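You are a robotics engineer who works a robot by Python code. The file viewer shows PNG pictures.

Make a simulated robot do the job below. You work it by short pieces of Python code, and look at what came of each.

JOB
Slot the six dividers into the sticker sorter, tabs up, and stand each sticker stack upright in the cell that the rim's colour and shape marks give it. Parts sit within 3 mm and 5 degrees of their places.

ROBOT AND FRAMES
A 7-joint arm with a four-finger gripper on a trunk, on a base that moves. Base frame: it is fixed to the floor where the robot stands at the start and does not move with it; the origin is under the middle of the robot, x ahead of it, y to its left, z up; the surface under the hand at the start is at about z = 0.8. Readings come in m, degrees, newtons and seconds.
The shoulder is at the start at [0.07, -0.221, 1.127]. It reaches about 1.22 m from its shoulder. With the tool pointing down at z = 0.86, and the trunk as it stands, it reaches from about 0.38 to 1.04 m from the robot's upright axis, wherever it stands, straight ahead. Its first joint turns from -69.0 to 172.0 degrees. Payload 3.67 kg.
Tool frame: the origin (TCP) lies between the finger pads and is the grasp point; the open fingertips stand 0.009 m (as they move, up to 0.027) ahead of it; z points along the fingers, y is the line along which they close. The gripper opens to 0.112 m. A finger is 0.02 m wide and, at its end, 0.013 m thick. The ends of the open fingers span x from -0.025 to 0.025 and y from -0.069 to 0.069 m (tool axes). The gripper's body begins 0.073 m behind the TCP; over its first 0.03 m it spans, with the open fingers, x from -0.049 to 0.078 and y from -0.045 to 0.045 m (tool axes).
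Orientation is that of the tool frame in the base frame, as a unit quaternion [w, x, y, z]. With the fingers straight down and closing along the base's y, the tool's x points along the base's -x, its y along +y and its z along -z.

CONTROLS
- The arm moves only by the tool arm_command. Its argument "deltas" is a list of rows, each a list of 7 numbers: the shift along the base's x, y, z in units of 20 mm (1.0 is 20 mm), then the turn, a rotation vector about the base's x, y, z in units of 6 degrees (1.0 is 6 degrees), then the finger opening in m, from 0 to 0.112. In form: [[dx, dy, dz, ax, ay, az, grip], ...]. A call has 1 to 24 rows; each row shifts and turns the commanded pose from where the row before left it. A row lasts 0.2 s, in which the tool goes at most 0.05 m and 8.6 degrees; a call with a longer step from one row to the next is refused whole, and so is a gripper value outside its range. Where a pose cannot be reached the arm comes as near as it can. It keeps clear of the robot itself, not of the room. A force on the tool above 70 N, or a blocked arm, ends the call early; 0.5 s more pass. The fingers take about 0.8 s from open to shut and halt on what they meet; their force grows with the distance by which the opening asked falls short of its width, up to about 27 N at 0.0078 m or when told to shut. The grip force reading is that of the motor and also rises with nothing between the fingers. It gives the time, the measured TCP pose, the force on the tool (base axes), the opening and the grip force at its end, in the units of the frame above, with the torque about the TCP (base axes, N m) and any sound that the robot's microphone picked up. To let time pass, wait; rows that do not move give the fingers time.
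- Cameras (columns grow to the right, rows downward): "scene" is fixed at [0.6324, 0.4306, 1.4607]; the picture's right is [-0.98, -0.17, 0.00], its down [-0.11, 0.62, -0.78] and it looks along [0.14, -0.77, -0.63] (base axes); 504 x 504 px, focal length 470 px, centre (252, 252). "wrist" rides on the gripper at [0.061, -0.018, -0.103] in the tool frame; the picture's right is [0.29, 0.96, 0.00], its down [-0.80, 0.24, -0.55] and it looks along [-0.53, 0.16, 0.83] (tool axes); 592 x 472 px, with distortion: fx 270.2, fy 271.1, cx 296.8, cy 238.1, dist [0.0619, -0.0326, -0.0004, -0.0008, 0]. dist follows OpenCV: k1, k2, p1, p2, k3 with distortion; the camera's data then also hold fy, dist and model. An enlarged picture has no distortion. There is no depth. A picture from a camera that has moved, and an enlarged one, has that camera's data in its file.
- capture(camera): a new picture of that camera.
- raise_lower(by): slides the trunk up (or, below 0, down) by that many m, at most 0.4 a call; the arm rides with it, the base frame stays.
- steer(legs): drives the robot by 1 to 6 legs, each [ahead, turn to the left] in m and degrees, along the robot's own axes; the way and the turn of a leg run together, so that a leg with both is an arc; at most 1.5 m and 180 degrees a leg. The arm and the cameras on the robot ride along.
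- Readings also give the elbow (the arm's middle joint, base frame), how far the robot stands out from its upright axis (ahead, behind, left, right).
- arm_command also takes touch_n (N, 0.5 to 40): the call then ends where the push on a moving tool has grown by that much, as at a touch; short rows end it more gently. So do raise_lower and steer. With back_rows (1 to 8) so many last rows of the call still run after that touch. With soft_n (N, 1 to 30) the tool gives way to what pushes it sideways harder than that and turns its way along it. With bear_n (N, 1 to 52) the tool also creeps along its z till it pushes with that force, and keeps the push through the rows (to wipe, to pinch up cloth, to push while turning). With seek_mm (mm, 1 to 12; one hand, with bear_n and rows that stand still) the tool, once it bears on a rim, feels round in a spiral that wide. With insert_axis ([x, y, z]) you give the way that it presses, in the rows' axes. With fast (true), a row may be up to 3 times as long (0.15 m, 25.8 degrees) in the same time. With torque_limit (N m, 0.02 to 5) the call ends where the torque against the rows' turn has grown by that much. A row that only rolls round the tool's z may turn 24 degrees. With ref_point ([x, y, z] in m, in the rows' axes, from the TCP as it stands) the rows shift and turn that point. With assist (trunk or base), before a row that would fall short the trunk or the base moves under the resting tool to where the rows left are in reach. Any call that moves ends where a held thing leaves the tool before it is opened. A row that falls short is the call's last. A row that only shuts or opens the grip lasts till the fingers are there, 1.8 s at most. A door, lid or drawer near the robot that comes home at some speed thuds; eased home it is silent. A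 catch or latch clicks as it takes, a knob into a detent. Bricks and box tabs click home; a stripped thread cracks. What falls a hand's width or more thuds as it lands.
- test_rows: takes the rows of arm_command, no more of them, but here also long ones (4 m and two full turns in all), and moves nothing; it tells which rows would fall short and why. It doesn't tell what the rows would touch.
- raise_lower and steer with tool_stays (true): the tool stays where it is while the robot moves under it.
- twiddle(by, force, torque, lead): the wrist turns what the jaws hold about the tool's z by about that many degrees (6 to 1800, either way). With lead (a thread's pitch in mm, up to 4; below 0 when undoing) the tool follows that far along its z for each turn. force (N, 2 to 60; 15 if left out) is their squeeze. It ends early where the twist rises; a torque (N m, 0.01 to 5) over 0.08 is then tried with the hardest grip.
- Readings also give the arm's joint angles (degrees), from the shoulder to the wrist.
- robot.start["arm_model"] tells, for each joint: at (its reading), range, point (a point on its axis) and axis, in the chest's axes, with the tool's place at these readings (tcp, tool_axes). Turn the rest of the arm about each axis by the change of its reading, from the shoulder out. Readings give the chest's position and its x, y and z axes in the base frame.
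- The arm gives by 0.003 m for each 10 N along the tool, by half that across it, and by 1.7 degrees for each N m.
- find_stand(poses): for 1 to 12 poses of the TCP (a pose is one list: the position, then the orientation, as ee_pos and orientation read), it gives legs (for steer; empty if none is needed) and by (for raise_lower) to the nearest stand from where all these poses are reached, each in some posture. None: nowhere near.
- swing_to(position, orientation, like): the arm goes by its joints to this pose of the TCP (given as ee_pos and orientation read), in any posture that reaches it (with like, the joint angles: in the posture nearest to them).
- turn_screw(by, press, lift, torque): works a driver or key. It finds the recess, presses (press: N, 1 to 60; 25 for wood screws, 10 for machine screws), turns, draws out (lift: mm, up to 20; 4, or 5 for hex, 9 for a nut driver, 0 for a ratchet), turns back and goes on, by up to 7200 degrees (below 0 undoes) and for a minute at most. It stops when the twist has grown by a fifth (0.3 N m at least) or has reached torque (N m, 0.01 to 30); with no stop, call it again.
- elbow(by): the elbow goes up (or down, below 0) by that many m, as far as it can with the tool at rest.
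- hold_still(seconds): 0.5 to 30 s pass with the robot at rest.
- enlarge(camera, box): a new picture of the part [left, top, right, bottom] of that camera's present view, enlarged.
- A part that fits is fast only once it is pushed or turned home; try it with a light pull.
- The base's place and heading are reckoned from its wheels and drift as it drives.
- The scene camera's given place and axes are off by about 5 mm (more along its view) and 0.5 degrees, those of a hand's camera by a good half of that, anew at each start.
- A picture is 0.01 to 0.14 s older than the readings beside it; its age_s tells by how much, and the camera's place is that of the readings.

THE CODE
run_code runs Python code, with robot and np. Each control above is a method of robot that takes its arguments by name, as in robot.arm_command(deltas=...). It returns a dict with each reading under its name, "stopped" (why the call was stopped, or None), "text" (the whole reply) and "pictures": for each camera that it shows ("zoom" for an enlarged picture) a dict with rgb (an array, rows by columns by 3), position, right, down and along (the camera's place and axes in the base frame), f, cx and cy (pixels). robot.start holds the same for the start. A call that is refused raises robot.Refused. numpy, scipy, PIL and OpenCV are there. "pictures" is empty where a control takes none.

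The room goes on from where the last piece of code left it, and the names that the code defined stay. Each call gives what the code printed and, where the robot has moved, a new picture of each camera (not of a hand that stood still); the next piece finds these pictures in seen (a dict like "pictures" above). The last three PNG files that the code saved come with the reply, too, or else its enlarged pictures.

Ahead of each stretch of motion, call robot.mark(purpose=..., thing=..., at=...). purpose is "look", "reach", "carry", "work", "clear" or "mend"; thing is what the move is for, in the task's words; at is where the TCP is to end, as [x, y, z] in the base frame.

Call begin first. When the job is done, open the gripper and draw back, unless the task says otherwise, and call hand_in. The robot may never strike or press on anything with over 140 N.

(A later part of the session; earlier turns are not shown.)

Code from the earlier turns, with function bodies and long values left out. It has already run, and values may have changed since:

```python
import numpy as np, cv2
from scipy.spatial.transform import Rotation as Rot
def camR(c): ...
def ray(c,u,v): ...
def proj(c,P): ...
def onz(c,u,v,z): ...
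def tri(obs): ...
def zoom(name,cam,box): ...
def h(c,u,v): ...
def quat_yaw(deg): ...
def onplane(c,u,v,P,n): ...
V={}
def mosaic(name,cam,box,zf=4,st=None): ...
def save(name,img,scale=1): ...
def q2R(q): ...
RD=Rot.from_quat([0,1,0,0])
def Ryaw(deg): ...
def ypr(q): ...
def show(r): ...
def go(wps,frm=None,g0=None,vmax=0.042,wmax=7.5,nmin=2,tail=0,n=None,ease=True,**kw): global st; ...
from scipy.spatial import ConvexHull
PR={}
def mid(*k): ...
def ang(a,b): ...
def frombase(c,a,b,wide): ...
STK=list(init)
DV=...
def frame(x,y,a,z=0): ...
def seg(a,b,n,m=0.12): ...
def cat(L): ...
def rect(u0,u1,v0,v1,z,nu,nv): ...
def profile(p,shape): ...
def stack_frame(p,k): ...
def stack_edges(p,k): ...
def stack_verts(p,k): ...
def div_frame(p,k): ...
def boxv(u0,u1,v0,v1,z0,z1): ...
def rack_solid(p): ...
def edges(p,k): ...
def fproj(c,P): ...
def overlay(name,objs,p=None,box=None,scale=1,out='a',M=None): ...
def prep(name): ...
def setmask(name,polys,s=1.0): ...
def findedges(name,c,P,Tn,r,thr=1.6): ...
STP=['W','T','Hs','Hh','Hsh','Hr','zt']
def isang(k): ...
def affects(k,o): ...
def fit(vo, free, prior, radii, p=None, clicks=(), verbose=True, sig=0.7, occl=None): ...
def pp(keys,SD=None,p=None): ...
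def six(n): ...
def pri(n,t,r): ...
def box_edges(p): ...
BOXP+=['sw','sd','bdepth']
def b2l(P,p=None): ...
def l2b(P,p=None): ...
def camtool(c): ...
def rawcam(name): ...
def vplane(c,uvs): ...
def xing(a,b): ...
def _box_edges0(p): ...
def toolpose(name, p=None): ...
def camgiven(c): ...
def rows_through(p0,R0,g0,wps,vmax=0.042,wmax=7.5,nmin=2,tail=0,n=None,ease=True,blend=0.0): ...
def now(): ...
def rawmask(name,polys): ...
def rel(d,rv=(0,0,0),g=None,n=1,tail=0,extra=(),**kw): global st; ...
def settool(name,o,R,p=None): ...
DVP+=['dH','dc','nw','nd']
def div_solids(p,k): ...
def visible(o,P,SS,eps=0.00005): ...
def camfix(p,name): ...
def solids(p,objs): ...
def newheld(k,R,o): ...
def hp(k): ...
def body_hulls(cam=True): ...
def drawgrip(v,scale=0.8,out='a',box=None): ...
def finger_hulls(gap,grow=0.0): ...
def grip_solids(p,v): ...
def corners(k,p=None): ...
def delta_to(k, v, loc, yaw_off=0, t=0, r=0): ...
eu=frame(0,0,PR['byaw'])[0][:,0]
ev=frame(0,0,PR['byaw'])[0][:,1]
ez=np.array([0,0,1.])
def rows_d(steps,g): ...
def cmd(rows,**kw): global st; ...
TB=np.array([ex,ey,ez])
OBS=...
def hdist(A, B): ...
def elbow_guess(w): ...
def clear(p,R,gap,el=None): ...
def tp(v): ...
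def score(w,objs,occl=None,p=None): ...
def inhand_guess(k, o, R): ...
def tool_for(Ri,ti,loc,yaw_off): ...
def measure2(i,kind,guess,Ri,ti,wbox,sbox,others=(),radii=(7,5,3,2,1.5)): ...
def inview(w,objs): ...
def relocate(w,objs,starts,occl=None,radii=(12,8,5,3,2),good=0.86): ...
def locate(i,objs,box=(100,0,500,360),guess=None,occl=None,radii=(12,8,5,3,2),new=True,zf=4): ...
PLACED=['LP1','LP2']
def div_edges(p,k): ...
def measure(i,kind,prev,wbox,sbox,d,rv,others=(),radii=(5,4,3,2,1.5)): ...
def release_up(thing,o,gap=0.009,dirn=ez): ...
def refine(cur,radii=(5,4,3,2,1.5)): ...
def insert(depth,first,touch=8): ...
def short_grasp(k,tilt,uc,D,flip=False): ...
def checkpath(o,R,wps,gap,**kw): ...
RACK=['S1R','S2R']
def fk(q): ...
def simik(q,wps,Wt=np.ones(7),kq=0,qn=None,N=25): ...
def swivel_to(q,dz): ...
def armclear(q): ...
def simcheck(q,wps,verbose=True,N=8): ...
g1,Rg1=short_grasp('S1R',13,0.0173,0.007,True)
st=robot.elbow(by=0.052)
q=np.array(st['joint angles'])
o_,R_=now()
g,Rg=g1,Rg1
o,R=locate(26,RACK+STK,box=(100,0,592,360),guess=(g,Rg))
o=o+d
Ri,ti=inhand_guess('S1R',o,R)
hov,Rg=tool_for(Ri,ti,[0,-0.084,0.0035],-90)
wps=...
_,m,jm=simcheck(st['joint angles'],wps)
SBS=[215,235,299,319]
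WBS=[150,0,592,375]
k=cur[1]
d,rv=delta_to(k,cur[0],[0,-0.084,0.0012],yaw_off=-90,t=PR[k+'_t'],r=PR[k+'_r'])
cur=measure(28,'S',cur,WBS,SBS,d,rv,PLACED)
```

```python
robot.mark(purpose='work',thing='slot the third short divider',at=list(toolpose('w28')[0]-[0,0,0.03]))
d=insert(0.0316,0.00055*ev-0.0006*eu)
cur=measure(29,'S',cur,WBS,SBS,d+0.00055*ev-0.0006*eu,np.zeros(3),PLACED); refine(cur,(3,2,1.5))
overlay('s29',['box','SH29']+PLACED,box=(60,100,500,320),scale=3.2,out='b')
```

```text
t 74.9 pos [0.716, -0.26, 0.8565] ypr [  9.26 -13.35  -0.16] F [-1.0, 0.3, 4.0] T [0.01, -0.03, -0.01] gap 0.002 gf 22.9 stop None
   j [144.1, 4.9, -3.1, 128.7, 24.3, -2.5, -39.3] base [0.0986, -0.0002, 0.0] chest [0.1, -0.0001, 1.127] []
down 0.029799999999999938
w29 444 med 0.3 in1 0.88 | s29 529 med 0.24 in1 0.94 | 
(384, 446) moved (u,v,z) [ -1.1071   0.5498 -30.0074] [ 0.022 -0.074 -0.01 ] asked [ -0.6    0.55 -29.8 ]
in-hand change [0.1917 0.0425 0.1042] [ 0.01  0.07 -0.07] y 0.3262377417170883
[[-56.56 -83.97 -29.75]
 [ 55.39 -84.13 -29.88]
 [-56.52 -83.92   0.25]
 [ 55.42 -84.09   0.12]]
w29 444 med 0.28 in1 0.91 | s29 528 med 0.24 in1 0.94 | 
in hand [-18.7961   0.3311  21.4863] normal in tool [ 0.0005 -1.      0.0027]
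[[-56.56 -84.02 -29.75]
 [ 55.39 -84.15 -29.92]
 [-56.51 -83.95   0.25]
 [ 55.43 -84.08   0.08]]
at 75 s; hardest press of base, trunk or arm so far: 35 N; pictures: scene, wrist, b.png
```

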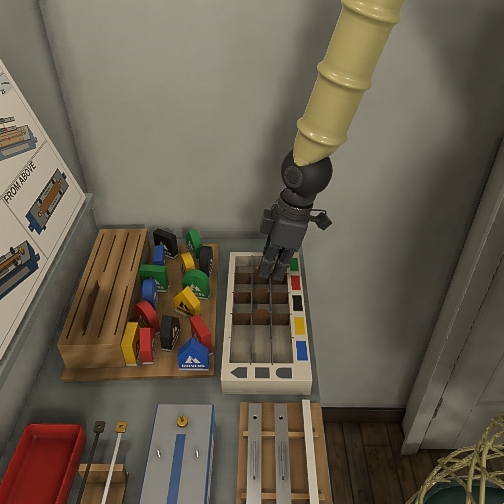

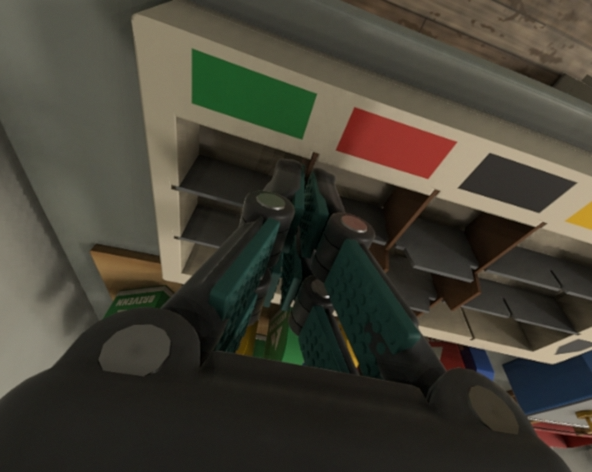

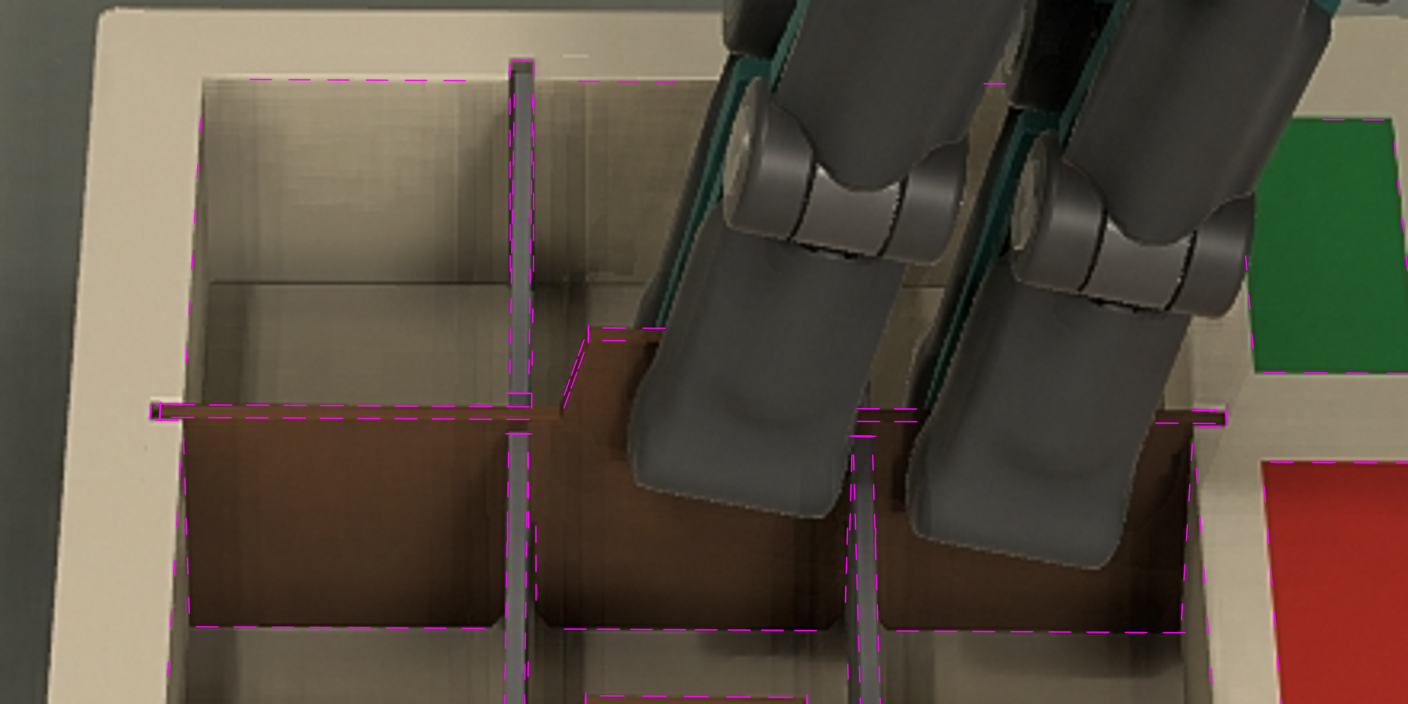

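```python
newheld('SP3',*div_frame(PR,'SH29'));PLACED.append('SP3')
o,R=tp('w29')
g,Rg=short_grasp('S2R',15,0.0162,0.0065,True)
wps=[(o+[0.012,0.006,0.052],Rot.from_euler('z',6,degrees=True)*R,0.016),(g+[-0.075,-0.035,0.046],Rg,0.016),(g+[-0.008,-0.003,0.038],Rg,0.016,0.035),(g+[0,0,0.026],Rg,0.016,0.02),(g,Rg,0.016,0.013)]
q,m,jm=simcheck(st['joint angles'],[(o+[0,0,0.0325],R)]+wps); print(clear(g,Rg,0.016,fk(q)[3][3]),armclear(q)); assert m>=20
o=release_up('third short divider',o)
robot.mark(purpose='reach',thing='fourth short divider',at=list(g))
go(wps,frm=(o,R),tail=1,wmax=8.1); print(st['elbow'])
RACK=['S2R']
o,R=locate(30,RACK+STK,box=(150,0,592,360),guess=(g,Rg)); overlay('w30',RACK+STK,scale=0.6)
```

```text
tightest ('neck-shelf', 31) elbow y -0.326 -0.251 joint margin 15.0 j 4 end [121.   8.  21.  70.  -9. -55. -92.]
[('ball-wall', 37), ('ball-shelf', 38), ('body-wall', 39), ('neck-shelf', 39)] ('ball-wall', 37)
t 76.7 pos [0.7165, -0.2595, 0.8876] ypr [  9.48 -13.25  -0.06] F [0.4, -0.3, -0.4] T [-0.01, 0.04, 0.01] gap 0.0079 gf 0.1 stop None
   j [147.8, 3.2, -4.0, 129.0, 24.2, -6.2, -38.5] base [0.0986, -0.0002, 0.0] chest [0.1005, -0.0002, 1.1268] []
t 80.5 pos [1.017, -0.0974, 0.9073] ypr [101.83 -14.73   0.27] F [-0.6, -0.5, 0.3] T [-0.04, -0.02, 0.03] gap 0.016 gf 0.0 stop None
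   j [120.8, 7.7, 20.9, 70.2, -8.7, -55.4, -91.8] base [0.0986, -0.0002, 0.0] chest [0.1003, -0.0, 1.1273] []
   rows 19 err mm [-0.37 -1.66  0.89] deg [-0.32  0.2  -0.05]
[0.6343, -0.2812, 1.3595]
w30 inliers (193, 241) tool [ 1.0171 -0.094   0.9071] [101.9  -14.71   0.26] vs reading [ 0.1  3.4 -0.2]
   vs plan [-0.22  1.71  0.66] [-0.34  0.18  0.02]
at 81 s; hardest press of base, trunk or arm so far: 35 N; pictures: scene, wrist, a.png
```

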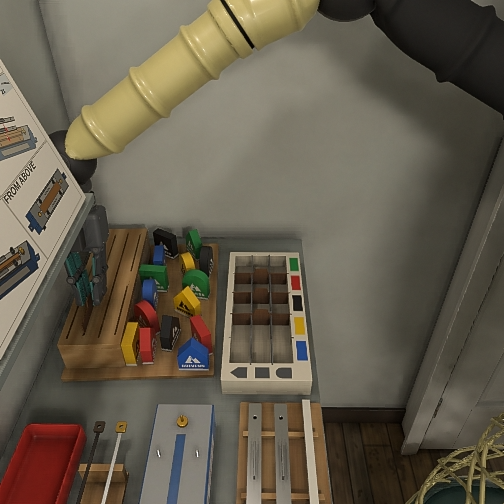

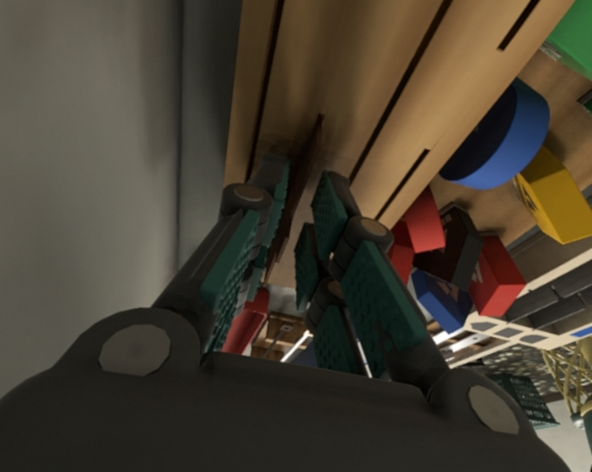

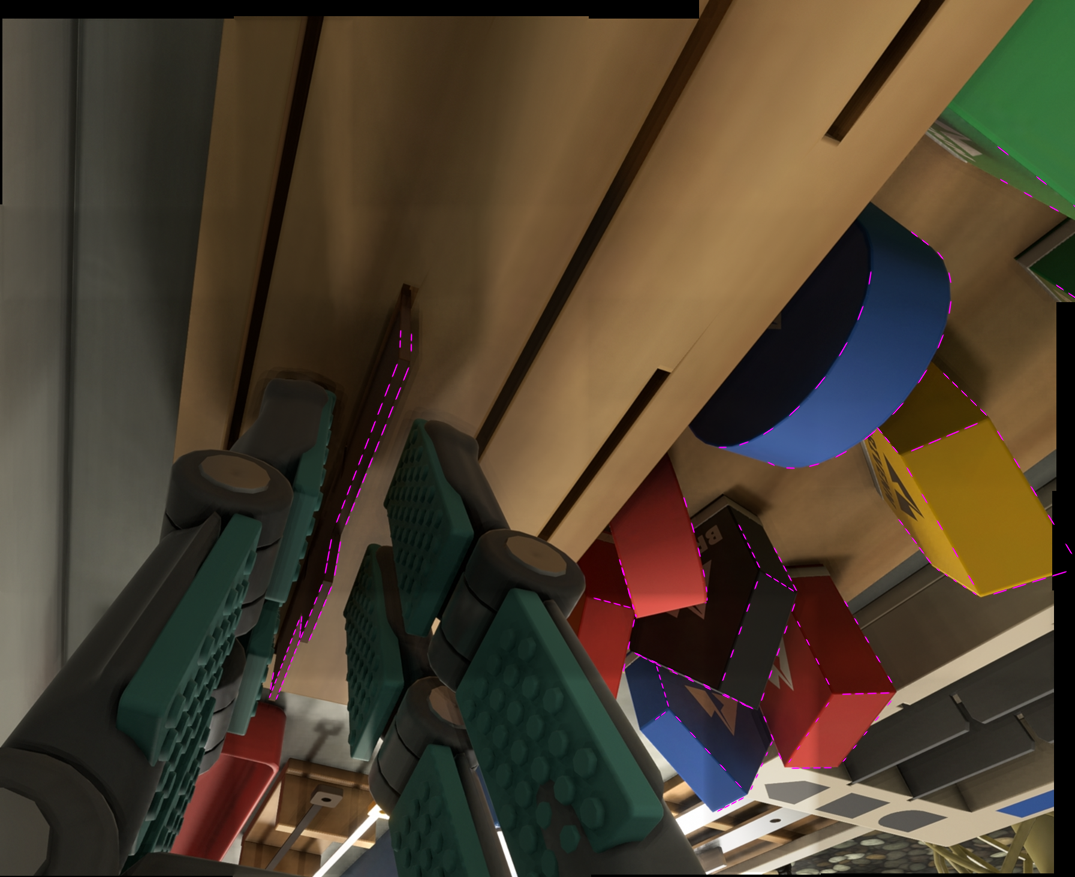

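```python
d=(g-o)*[1,1,0]
cmd(rows_d([d],0.010)+[[0,0,0,0,0,0,0.0]]*2)
assert 0.001<st['finger_gap']<0.003
o=o+d
Ri,ti=inhand_guess('S2R',o,R); hov,Rg=tool_for(Ri,ti,[0,0.084,0.0035],-90); print(hov,(Rg*RD.inv()).as_euler('ZYX',degrees=True),b2l(hov)*1000)
wps=[(o+ez*0.018,R,0.0,0.009),(o+ez*0.034+[-0.014,-0.008,0],R,0.0,0.024),(o+[-0.10,-0.035,0.042],R,0.0),(hov+[0.012,-0.002,0.046],Rg,0.0),(hov+[0,0,0.02],Rg,0.0,0.025),(hov,Rg,0.0,0.012)]
_,m,jm=simcheck(st['joint angles'],wps+[(hov-[0,0,0.034],Rg)]); assert m>=20 and jm>5
robot.mark(purpose='carry',thing='fourth short divider',at=list(hov-[0,0,0.032]))
go(wps,frm=(o,R),tail=1,wmax=8.1); print(st['elbow'])
SBS=[220,290,304,374]; WBS=[50,0,500,375]
cur=measure2(31,'S',(hov,Rg),Ri,ti,WBS,SBS,PLACED); refine(cur)
overlay('s31',['box','SH31']+PLACED,box=(20,100,500,340),scale=3,out='b');overlay('w31',['box','SH31']+PLACED,scale=0.6)
```

```text
t 81.4 pos [1.0171, -0.0996, 0.906] ypr [101.85 -14.72   0.11] F [2.0, -0.1, -0.1] T [0.02, -0.09, 0.03] gap 0.002 gf 22.9 stop None
   j [120.9, 7.8, 20.9, 70.3, -8.8, -55.1, -92.0] base [0.0986, -0.0002, 0.0] chest [0.1004, -0.0, 1.1273] []
[ 0.691  -0.0932  0.8905] [  9.4767 -14.7087   0.    ] [-22.2514  83.6     51.4052]
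  tightest ('neck-shelf', 33) elbow y -0.326 -0.111 joint margin 11.5 j 2 end [145.  -9.  11. 131.  31.   1. -26.]
t 86.0 pos [0.6904, -0.0952, 0.8887] ypr [  9.63 -14.75  -0.21] F [-1.2, -0.4, -0.2] T [0.01, 0.0, -0.01] gap 0.002 gf 23.0 stop None
   j [149.8, -9.9, 11.1, 131.6, 31.1, -2.6, -25.7] base [0.0986, -0.0002, 0.0] chest [0.1002, -0.0, 1.1273] []
   rows 22 err mm [-0.63 -2.04 -1.81] deg [-0.19 -0.07  0.1 ]
[0.4574, -0.1274, 1.5526]
w31 inliers (359, 453) tool [ 0.6904 -0.0947  0.8889] [  9.6  -14.61  -0.22] vs reading [-0.   0.5  0.2]
   vs plan [-0.64 -1.51 -1.62] [-0.23  0.06  0.07]
w31 464 med 0.34 in1 0.84 | s31 407 med 0.25 in1 0.92 | 
in-hand change [ 0.0012  0.1067 -0.8439] [-0.16 -0.11 -0.13]
SH31_x=712.02(0.04)  SH31_y=-90.57(0.09)  SH31_z=871.75(0.11)  SH31_a=-80.30(0.10)  SH31_t=-0.10(0.08)  SH31_r=0.00(0.10)
[[-57.09  82.42   2.64]
 [ 54.86  82.86   2.65]
 [-57.09  82.47  32.64]
 [ 54.86  82.92  32.65]]
w31 467 med 0.22 in1 0.89 | s31 406 med 0.23 in1 0.91 | 
in hand [-16.9607   0.5122  22.0605] normal in tool [-0.0026 -1.      0.0028]
[[-57.08  82.4    2.63]
 [ 54.87  82.93   2.7 ]
 [-57.09  82.43  32.63]
 [ 54.85  82.96  32.7 ]]
at 86 s; hardest press of base, trunk or arm so far: 35 N; pictures: scene, wrist, b.png, a.png
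```

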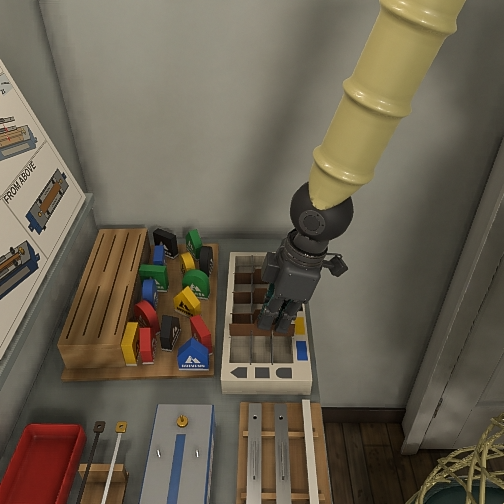

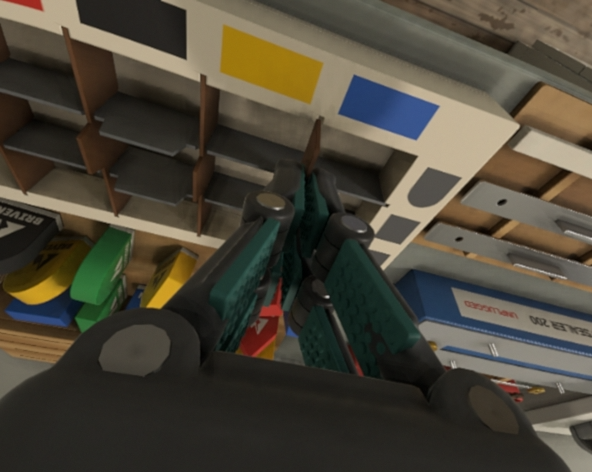

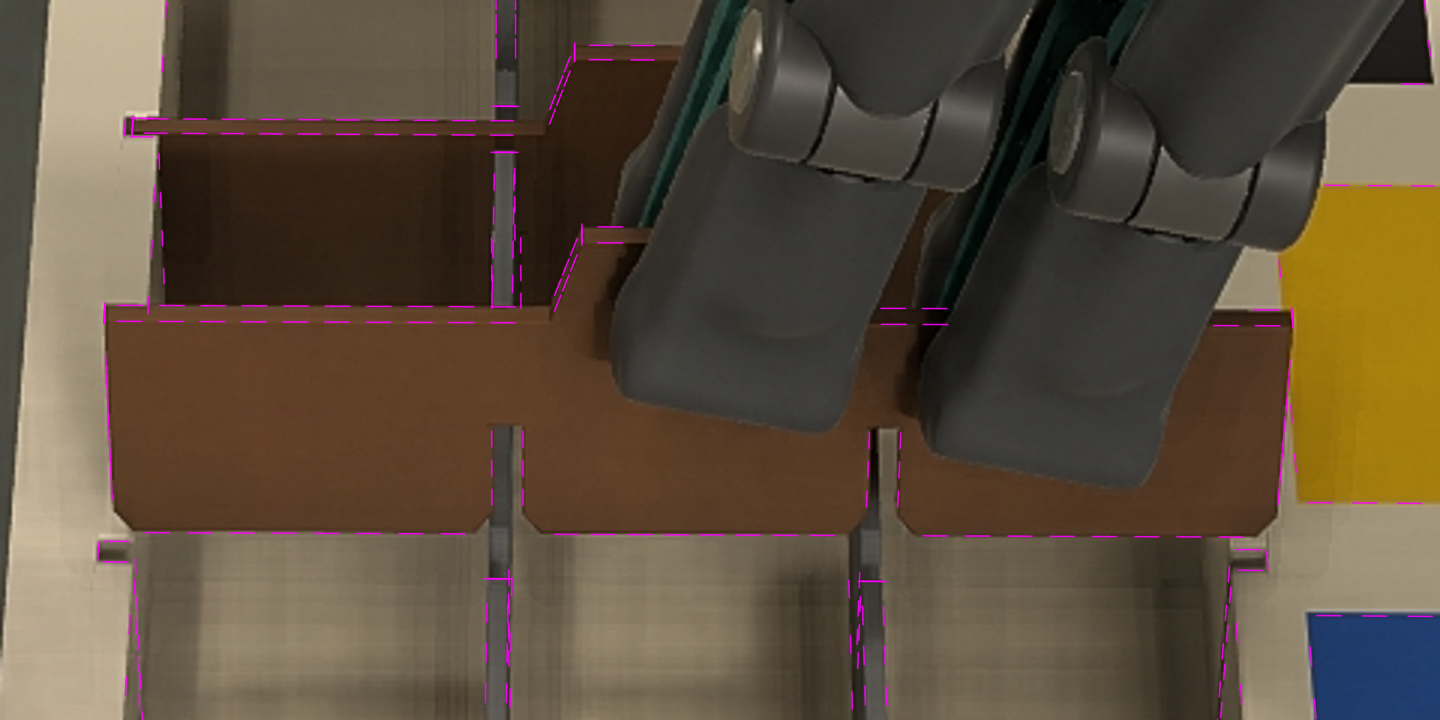

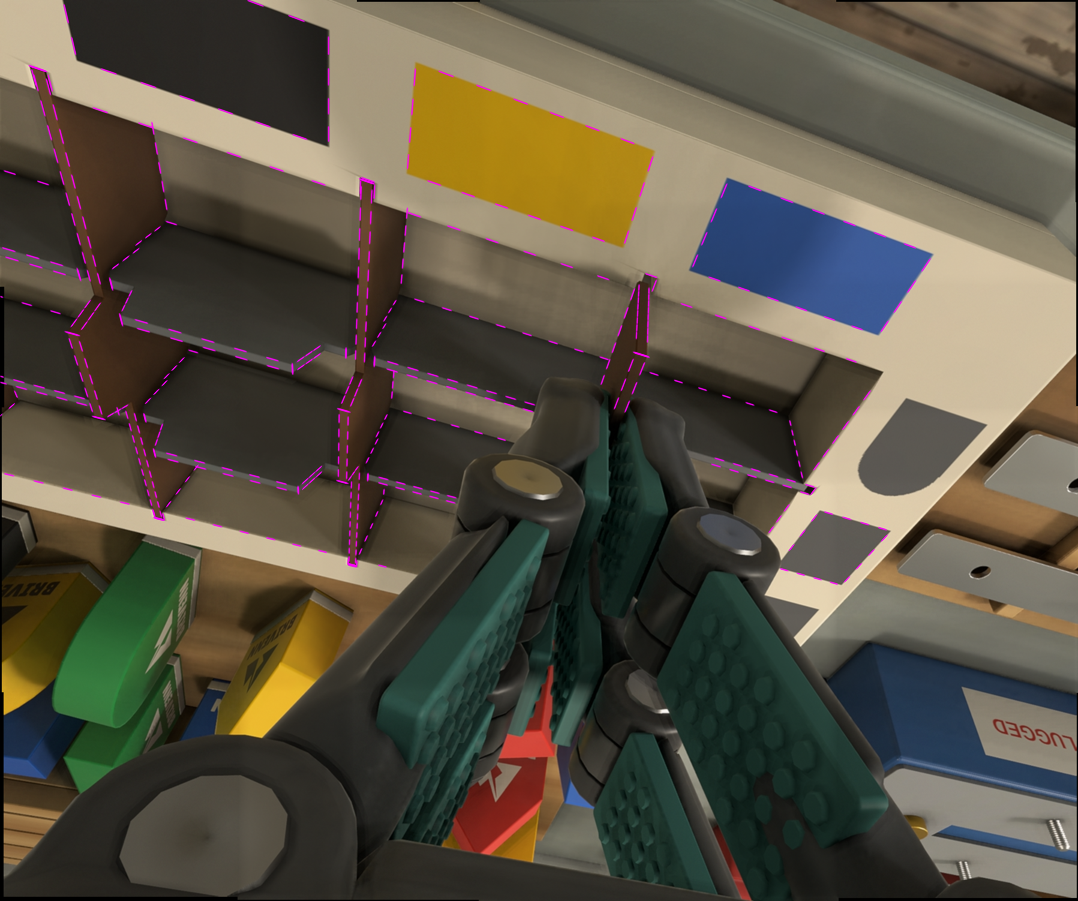

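```python
d=0.0011*eu+0.0017*ev-0.0014*ez; rv=np.array([0,0,-0.1])
rel(d,rv,n=1,tail=2)
cur=measure(32,'S',cur,WBS,SBS,d,rv,PLACED); refine(cur,(2,1.5))
overlay('w32',['box','SH32']+PLACED,box=(960,400,1200,720),scale=3)
```

```text
t 86.7 pos [0.6908, -0.094, 0.888] ypr [  9.63 -14.75  -0.21] F [0.4, 0.2, -0.5] T [0.0, 0.02, -0.03] gap 0.002 gf 22.3 stop None
   j [149.7, -10.2, 11.2, 131.4, 31.2, -2.6, -25.5] base [0.0986, -0.0002, 0.0] chest [0.1001, -0.0, 1.1273] []
w32 457 med 0.24 in1 0.9 | s32 411 med 0.21 in1 0.92 | 
(368, 440) moved (u,v,z) [ 1.5401  2.3628 -1.3563] [-0.035  0.017 -0.017] asked [ 1.1  1.7 -1.4]
in-hand change [-0.0485 -0.0071  0.1059] [-0.03 -0.03  0.04] y 0.5051860795653905
[[-55.47  84.78   1.17]
 [ 56.48  85.23   1.25]
 [-55.49  84.81  31.17]
 [ 56.46  85.26  31.25]]
w32 455 med 0.23 in1 0.91 | s32 410 med 0.2 in1 0.92 | 
in hand [-17.0106   0.493   22.1758] normal in tool [-0.0017 -1.      0.0035]
[[-55.47  84.79   1.16]
 [ 56.48  85.22   1.24]
 [-55.49  84.81  31.16]
 [ 56.46  85.24  31.24]]
at 87 s; hardest press of base, trunk or arm so far: 35 N; pictures: scene, wrist, a.png
```

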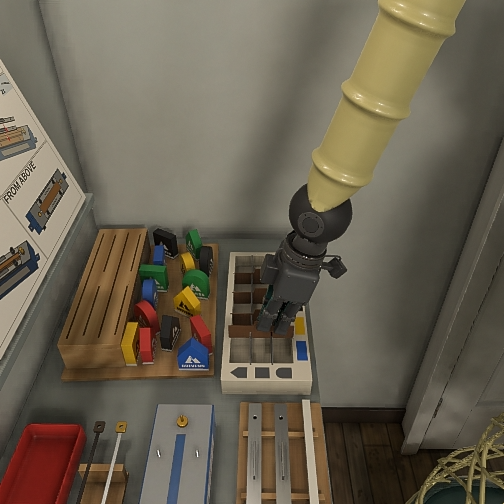

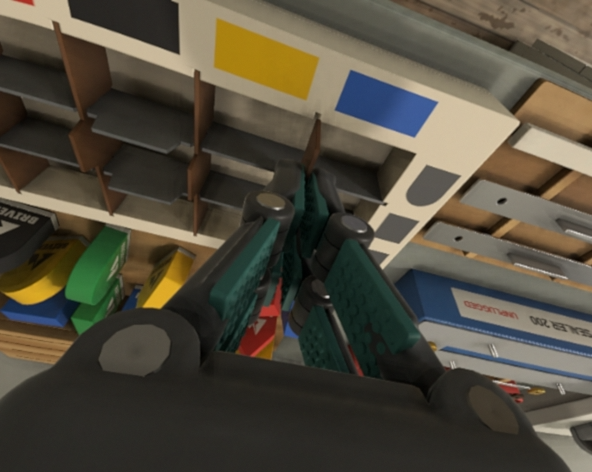

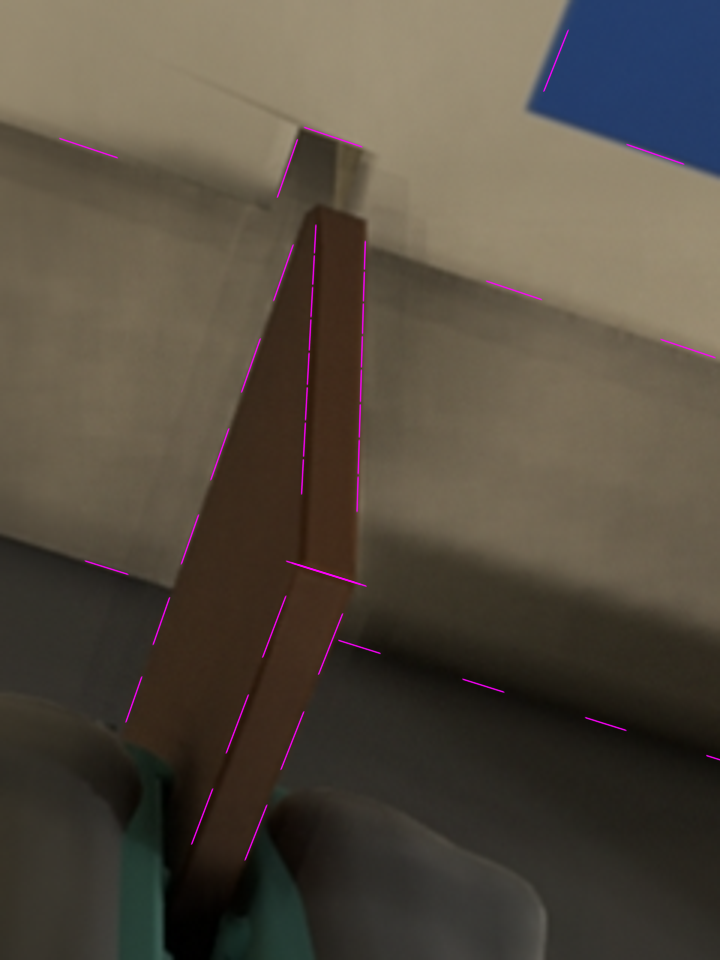

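```python
d=-0.0004*eu-0.00095*ev-0.0008*ez; rv=np.array([0,0,-0.05])
rel(d,rv,n=1,tail=2)
cur=measure(33,'S',cur,WBS,SBS,d,rv,PLACED); refine(cur,(2,1.5))
overlay('w33',['box','SH33']+PLACED,box=(960,400,1200,720),scale=3)
```

```text
t 87.5 pos [0.6903, -0.0949, 0.8871] ypr [  9.27 -14.74  -0.16] F [-0.7, 0.4, 0.9] T [0.02, 0.0, -0.02] gap 0.002 gf 22.8 stop None
   j [149.7, -10.1, 11.1, 131.5, 31.4, -2.5, -25.3] base [0.0986, -0.0002, 0.0] chest [0.1001, 0.0002, 1.1272] []
w33 460 med 0.23 in1 0.9 | s33 406 med 0.21 in1 0.91 | 
(373, 445) moved (u,v,z) [-0.5063 -1.4793 -0.3031] [ 0.065  0.014 -0.288] asked [-0.4  -0.95 -0.8 ]
in-hand change [-0.1528  0.0469  0.037 ] [ 0.07  0.12 -0.01] y 0.5399085827480066
[[-55.88  83.54   0.97]
 [ 56.07  83.4    0.83]
 [-55.84  83.57  30.97]
 [ 56.11  83.43  30.83]]
w33 462 med 0.22 in1 0.9 | s33 404 med 0.21 in1 0.91 | 
in hand [-17.1528   0.5019  22.2688] normal in tool [-0.0013 -1.      0.0017]
[[-55.89  83.54   0.97]
 [ 56.05  83.31   0.71]
 [-55.82  83.57  30.97]
 [ 56.12  83.34  30.71]]
at 88 s; hardest press of base, trunk or arm so far: 35 N; pictures: scene, wrist, a.png
```

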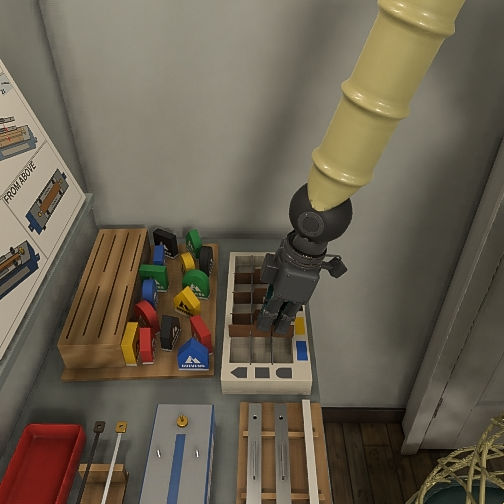

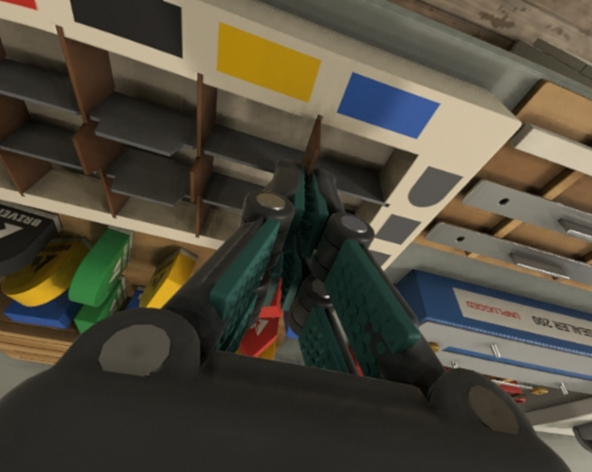

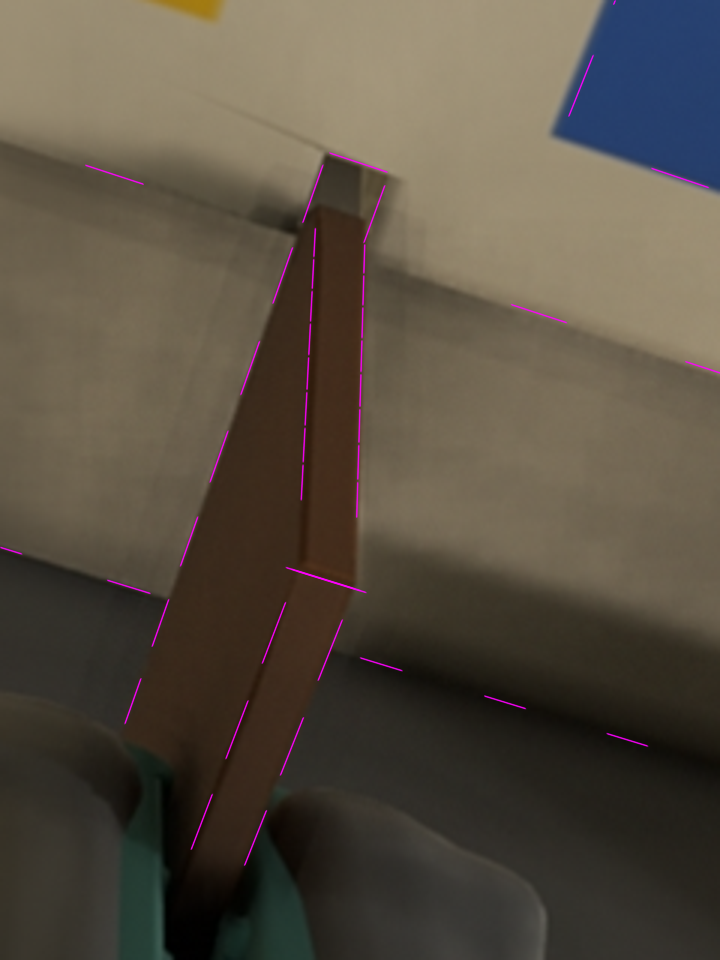

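```python
d=0.00042*ev-0.0003*ez; rv=np.array([0,0,0.04])
rel(d,rv,n=1,tail=1)
cur=measure(34,'S',cur,WBS,SBS,d,rv,PLACED); refine(cur,(2,1.5))
overlay('w34',['box','SH34']+PLACED,box=(960,400,1200,720),scale=2)
```

```text
t 88.0 pos [0.6908, -0.0937, 0.8867] ypr [  9.27 -14.74  -0.16] F [0.5, 0.2, -0.7] T [0.0, 0.02, 0.0] gap 0.002 gf 22.5 stop None
   j [149.6, -10.2, 11.1, 131.4, 31.4, -2.6, -25.2] base [0.0986, -0.0002, 0.0] chest [0.1002, 0.0001, 1.1272] []
w34 463 med 0.23 in1 0.9 | s34 406 med 0.22 in1 0.92 | 
(374, 445) moved (u,v,z) [ 0.1863  0.2616 -0.0087] [ 0.002 -0.039 -0.189] asked [-0.    0.42 -0.3 ]
in-hand change [ 0.1848 -0.0604 -0.2028] [-0.01  0.04 -0.  ] y 0.44143309048758583
[[-55.92  83.85   1.13]
 [ 56.02  83.27   0.87]
 [-55.85  83.88  31.13]
 [ 56.09  83.29  30.87]]
w34 463 med 0.23 in1 0.9 | s34 406 med 0.22 in1 0.92 | 
in hand [-16.9727   0.4183  22.0717] normal in tool [-0.001  -1.      0.0019]
[[-55.93  83.86   1.13]
 [ 56.01  83.23   0.83]
 [-55.85  83.89  31.13]
 [ 56.09  83.26  30.83]]
at 88 s; hardest press of base, trunk or arm so far: 35 N; pictures: scene, wrist, a.png
```

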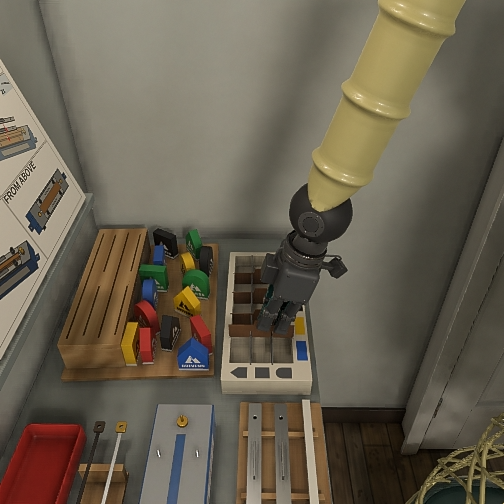

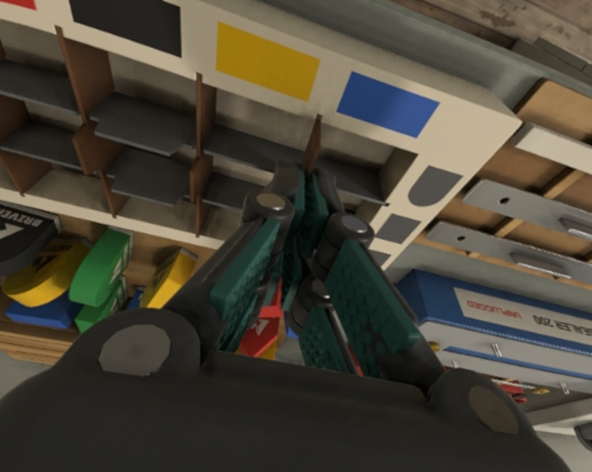

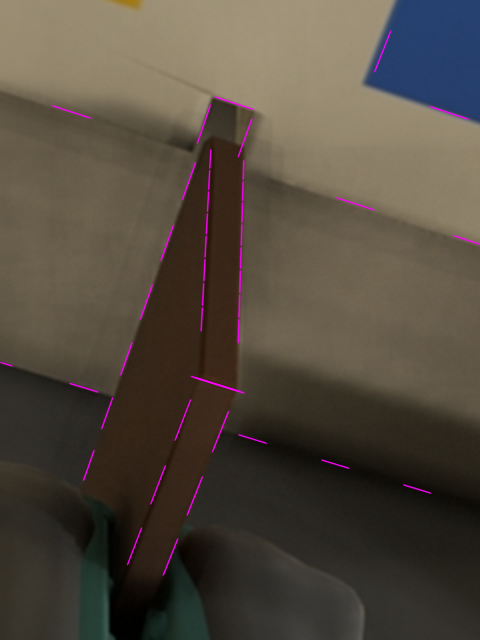

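```python
d=0.00033*ev-0.0003*ez; rv=np.array([0,0,0.35])
rel(d,rv,n=1,tail=2)
cur=measure(35,'S',cur,WBS,SBS,d,rv,PLACED); refine(cur,(2,1.5))
overlay('s35',['box','SH35']+PLACED,box=(20,100,500,340),scale=2.5)
```

```text
t 88.7 pos [0.69, -0.0944, 0.8862] ypr [  9.51 -14.75  -0.19] F [-0.2, -0.3, -0.6] T [-0.01, -0.01, -0.02] gap 0.002 gf 22.6 stop None
   j [149.6, -10.0, 11.2, 131.5, 31.1, -2.5, -25.6] base [0.0986, -0.0002, 0.0] chest [0.1001, 0.0002, 1.1273] []
w35 460 med 0.25 in1 0.9 | s35 406 med 0.22 in1 0.92 | 
(374, 443) moved (u,v,z) [-0.3212  0.2544 -0.4764] [-0.021  0.036  0.532] asked [ 0.    0.33 -0.3 ]
in-hand change [-0.1004  0.0315  0.1638] [-0.01  0.04  0.  ] y 0.44981532504943017
[[-56.17  83.82   0.58]
 [ 55.77  84.23   0.13]
 [-56.05  83.85  30.58]
 [ 55.89  84.26  30.13]]
w35 460 med 0.24 in1 0.9 | s35 407 med 0.21 in1 0.92 | 
in hand [-17.0694   0.438   22.2589] normal in tool [-0.0007 -1.      0.0021]
[[-56.18  83.81   0.59]
 [ 55.77  84.2    0.09]
 [-56.04  83.84  30.59]
 [ 55.9   84.23  30.09]]
at 89 s; hardest press of base, trunk or arm so far: 35 N; pictures: scene, wrist, a.png
```

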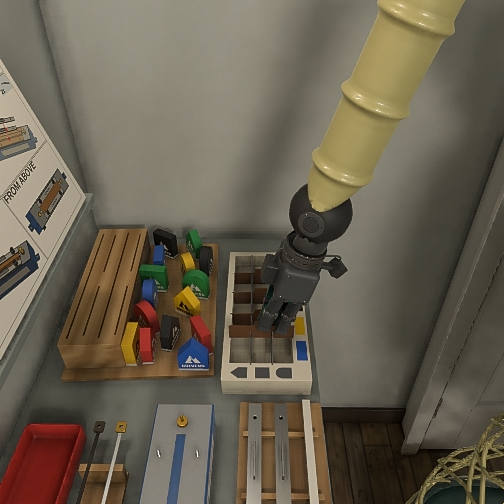

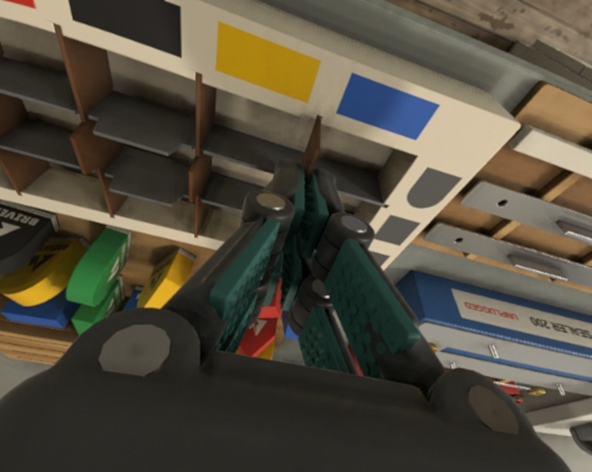

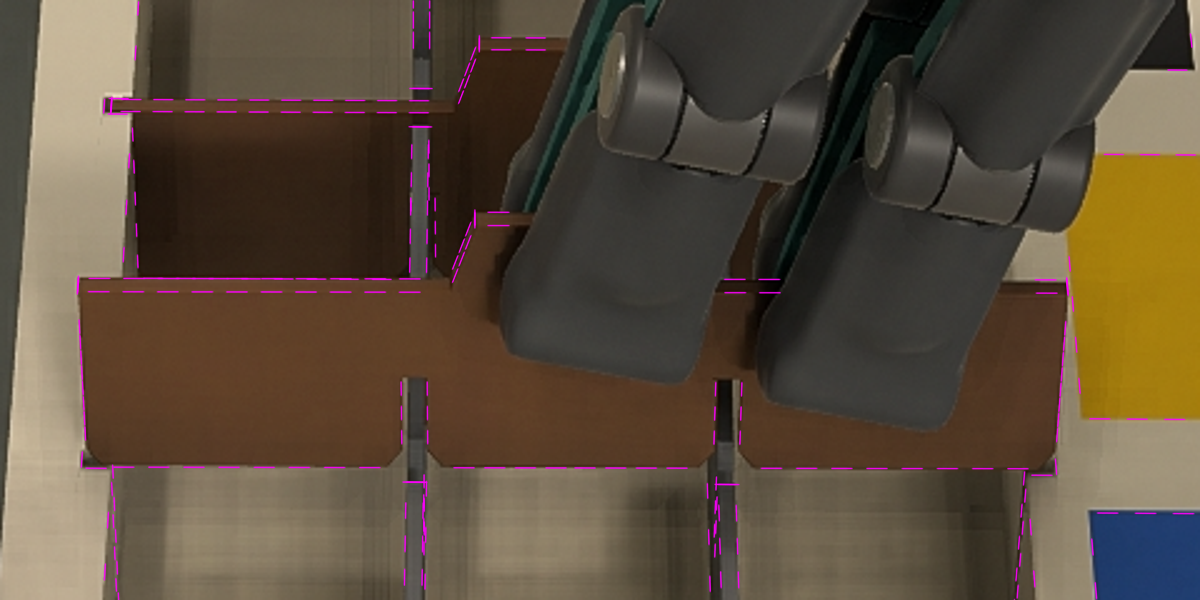

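```python
robot.mark(purpose='work',thing='slot the fourth short divider',at=list(toolpose('w35')[0]-[0,0,0.03]))
d=insert(0.0316,0.00005*ev-0.0003*ez)
cur=measure(36,'S',cur,WBS,SBS,d,np.zeros(3),PLACED); refine(cur,(3,2,1.5))
overlay('s36',['box','SH36']+PLACED,box=(20,100,500,400),scale=2.5)
```

```text
t 92.1 pos [0.6899, -0.0934, 0.8567] ypr [  9.41 -14.74  -0.29] F [0.8, -2.3, 0.3] T [-0.09, -0.03, -0.03] gap 0.002 gf 22.6 stop stopped in row 13: the force on the tool changed by as much as was asked; the commanded pose now lies on the row's line, as far along as the tool got
   j [145.5, -9.2, 11.6, 131.1, 30.6, 1.4, -25.5] base [0.0986, -0.0002, 0.0] chest [0.1002, -0.0001, 1.1272] []
down 0.02949999999999997
w36 321 med 0.57 in1 0.71 | s36 386 med 0.32 in1 0.82 | 
(223, 331) moved (u,v,z) [  0.3854   0.2848 -30.1708] [-0.015 -0.023 -0.12 ] asked [  0.    0.  -29.5]
in-hand change [ 0.2097 -0.0836 -0.1085] [ 0.17 -0.09  0.07] y 0.35447503755773896
[[-55.96  84.11 -29.64]
 [ 55.99  84.04 -29.91]
 [-55.88  84.22   0.36]
 [ 56.06  84.15   0.09]]
w36 338 med 0.35 in1 0.81 | s36 389 med 0.24 in1 0.95 | 
in hand [-16.8586   0.3092  22.1781] normal in tool [ 0.0013 -1.     -0.0031]
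[[-55.89  84.08 -29.67]
 [ 56.05  83.95 -29.94]
 [-55.82  84.25   0.33]
 [ 56.13  84.13   0.06]]
at 92 s; hardest press of base, trunk or arm so far: 35 N; pictures: scene, wrist, a.png
```

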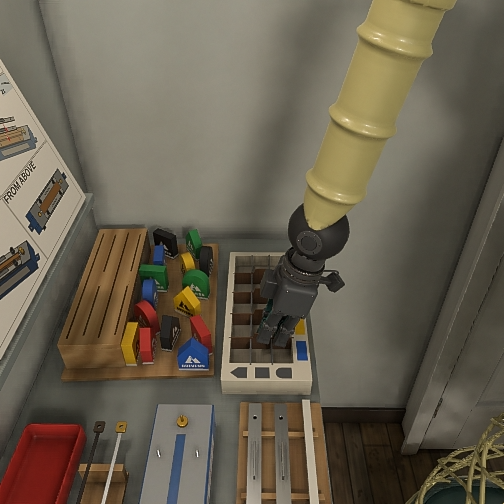

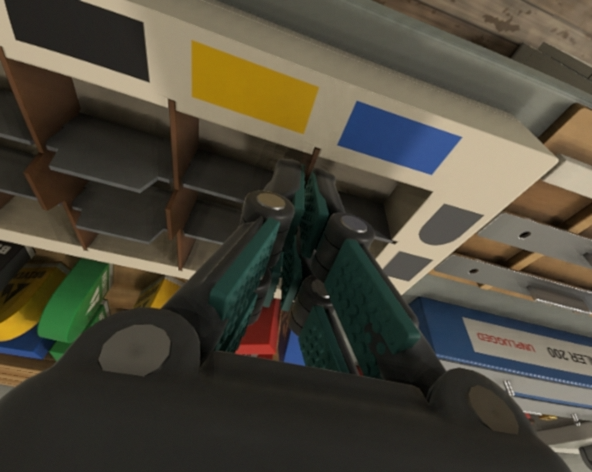

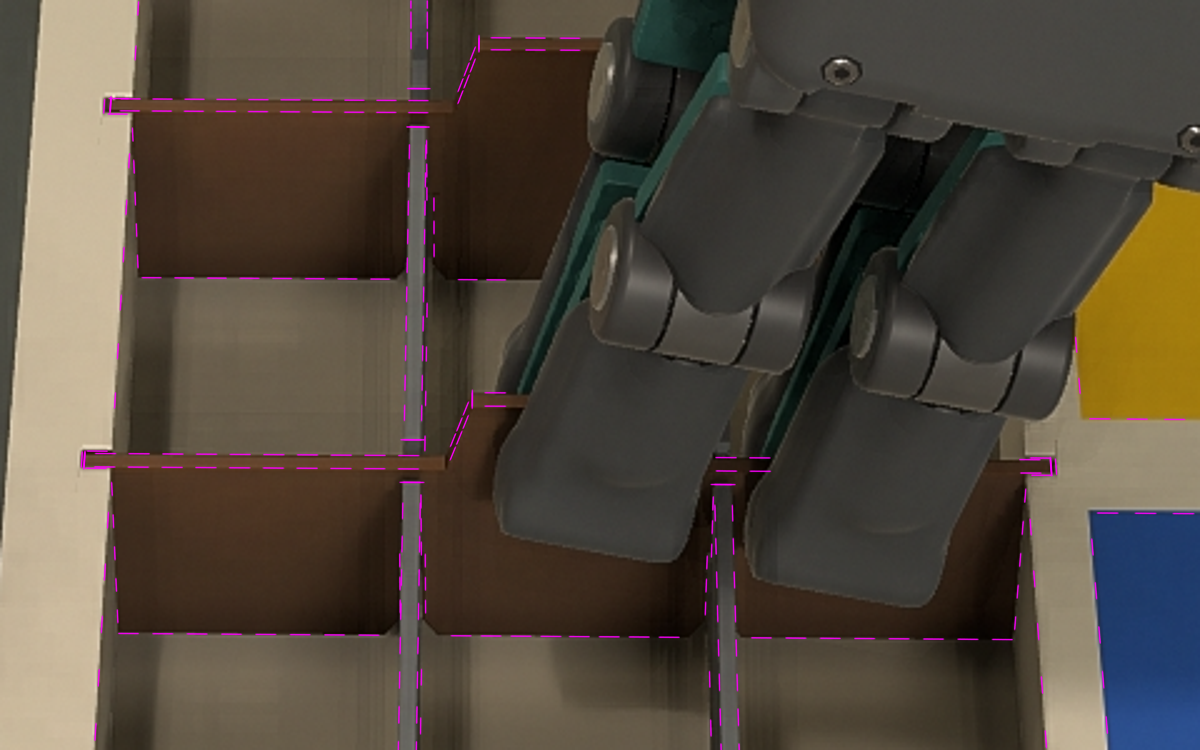

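```python
newheld('SP4',*div_frame(PR,'SH36'));PLACED.append('SP4')
def rack_edges(p):
    R,o=frame(p['rx'],p['ry'],p['ryaw']); z=p['rz'];Lr=p['rL'];D=p['rD']
    P,Tn=cat([seg((0,0,z),(0,-Lr,z),40,0.02),seg((0,0,z),(D,0,z),12),seg((0,-Lr,z),(D,-Lr,z),12),seg((D,0,z),(D,-Lr,z),30,0.03)]); return P@R.T+o,Tn@R.T
def rack_solid(p):
    R,o=frame(p['rx'],p['ry'],p['ryaw']); return boxv(0,p['rD'],-p['rL'],0,0.81,p['rz'])@R.T+o
RKP=['rx','ry','ryaw','rz','rL','rD']
def edges(p,k): return box_edges(p) if k=='box' else rack_edges(p) if k=='rack' else (stack_edges(p,k) if k in STK else div_edges(p,k))
def affects(k,o):
    if o=='box': return k in BOXP
    if o=='rack': return k in RKP
    return k.startswith(o+'_') or (o in STK and k in STP) or (o in DV and k in DVP)
cs=camfix(PR,'s0');cw=camfix(PR,'w1')
A=tri([(cs,357,651),(cw,842,1072)])[0];B=tri([(cs,489,68),(cw,80,1027)])[0];C=onz(cs,37,659,A[2]);print(A,B,C)
PR.update(rx=A[0],ry=A[1],rz=0.871,ryaw=12.0,rL=np.linalg.norm(A-B),rD=np.linalg.norm(A-C))
vo={v:['rack'] for v in ('s0','w1','w16','w21','w11','w25','w26')}
SD=fit(vo,RKP,{},[10,6,4,3,2],occl={v:STK for v in vo}); pp(RKP,SD)
for nm,a,b in (('blue_house base',(cs,800,784),(cw,925,709)),('green_round base',(cs,796,428),(cw,501,694)),('black_sq base',(cs,622,223),(cw,192,847))): print(nm,tri([a,b]))
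print('tops',PR['zt']+PR['Hs'],PR['zt']+PR['Hr'],PR['zt']+PR['Hh'],PR['zt']+PR['Hsh'],'floor',PR['bz']-0.03)
import matplotlib; matplotlib.use('Agg'); import matplotlib.pyplot as plt
fig,ax=plt.subplots(figsize=(9,11))
def poly(P,**k):
    Q=(P@TB.T)[:,:2]; h_=ConvexHull(Q); ax.fill(Q[h_.vertices,0],Q[h_.vertices,1],**k)
for k in STK:
    poly(stack_verts(PR,k),color=k.split('_')[0],alpha=.7); c_=TB@[PR[k+'_x'],PR[k+'_y'],0]; ax.text(c_[0],c_[1],k+' %.0f'%PR[k+'_a'],fontsize=9,ha='center',color='m')
poly(rack_solid(PR),color='tan');poly(OBS['shelf'],fill=False,ec='k');poly(l2b(boxv(-0.053,0.053,-0.139,0.139,0,0)),fill=False,ec='gray')
ax.set_xlim(0.62,1.08);ax.set_ylim(-0.56,-0.1);ax.set_aspect('equal');ax.grid();fig.tight_layout();fig.savefig('a.png',dpi=110)
overlay('s0',['rack']+STK,box=(0,0,900,850),scale=1.2,out='b')
```

```text
[ 0.9329 -0.01    0.869 ] [ 1.0002 -0.3208  0.8703] [1.0329 0.0113 0.869 ]
s0 90 med 0.15 in1 0.98 | w1 73 med 0.34 in1 0.99 | w16 17 med 0.31 in1 0.82 | w21 19 med 0.48 in1 0.84 | w11 49 med 0.34 in1 1.0 | w25 25 med 0.37 in1 1.0 | w26 30 med 0.61 in1 0.7 | 
rx=933.67(0.03)  ry=-8.98(0.06)  ryaw=11.96(0.01)  rz=870.19(0.03)  rL=319.69(0.11)  rD=101.99(0.03)
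blue_house base (array([ 0.7925, -0.0262,  0.8103]), [2.8806433723609184e-05, 2.8806433723848295e-05])
green_round base (array([ 0.8354, -0.19  ,  0.8106]), [8.373880534364678e-06, 8.373880534464171e-06])
black_sq base (array([ 0.9401, -0.2979,  0.8112]), [0.00015577849948465676, 0.00015577849948473008])
tops 0.8653390626075401 0.8712196553474123 0.8753548433065992 0.8454111336288892 floor 0.8091083074152179
Traceback (most recent call last):
  File "code76", line 21, in <module>
    import matplotlib; matplotlib.use('Agg'); import matplotlib.pyplot as plt
    ^^^^^^^^^^^^^^^^^
ModuleNotFoundError: No module named 'matplotlib'
at 92 s; hardest press of base, trunk or arm so far: 35 N; pictures: none, as the robot has not moved
```

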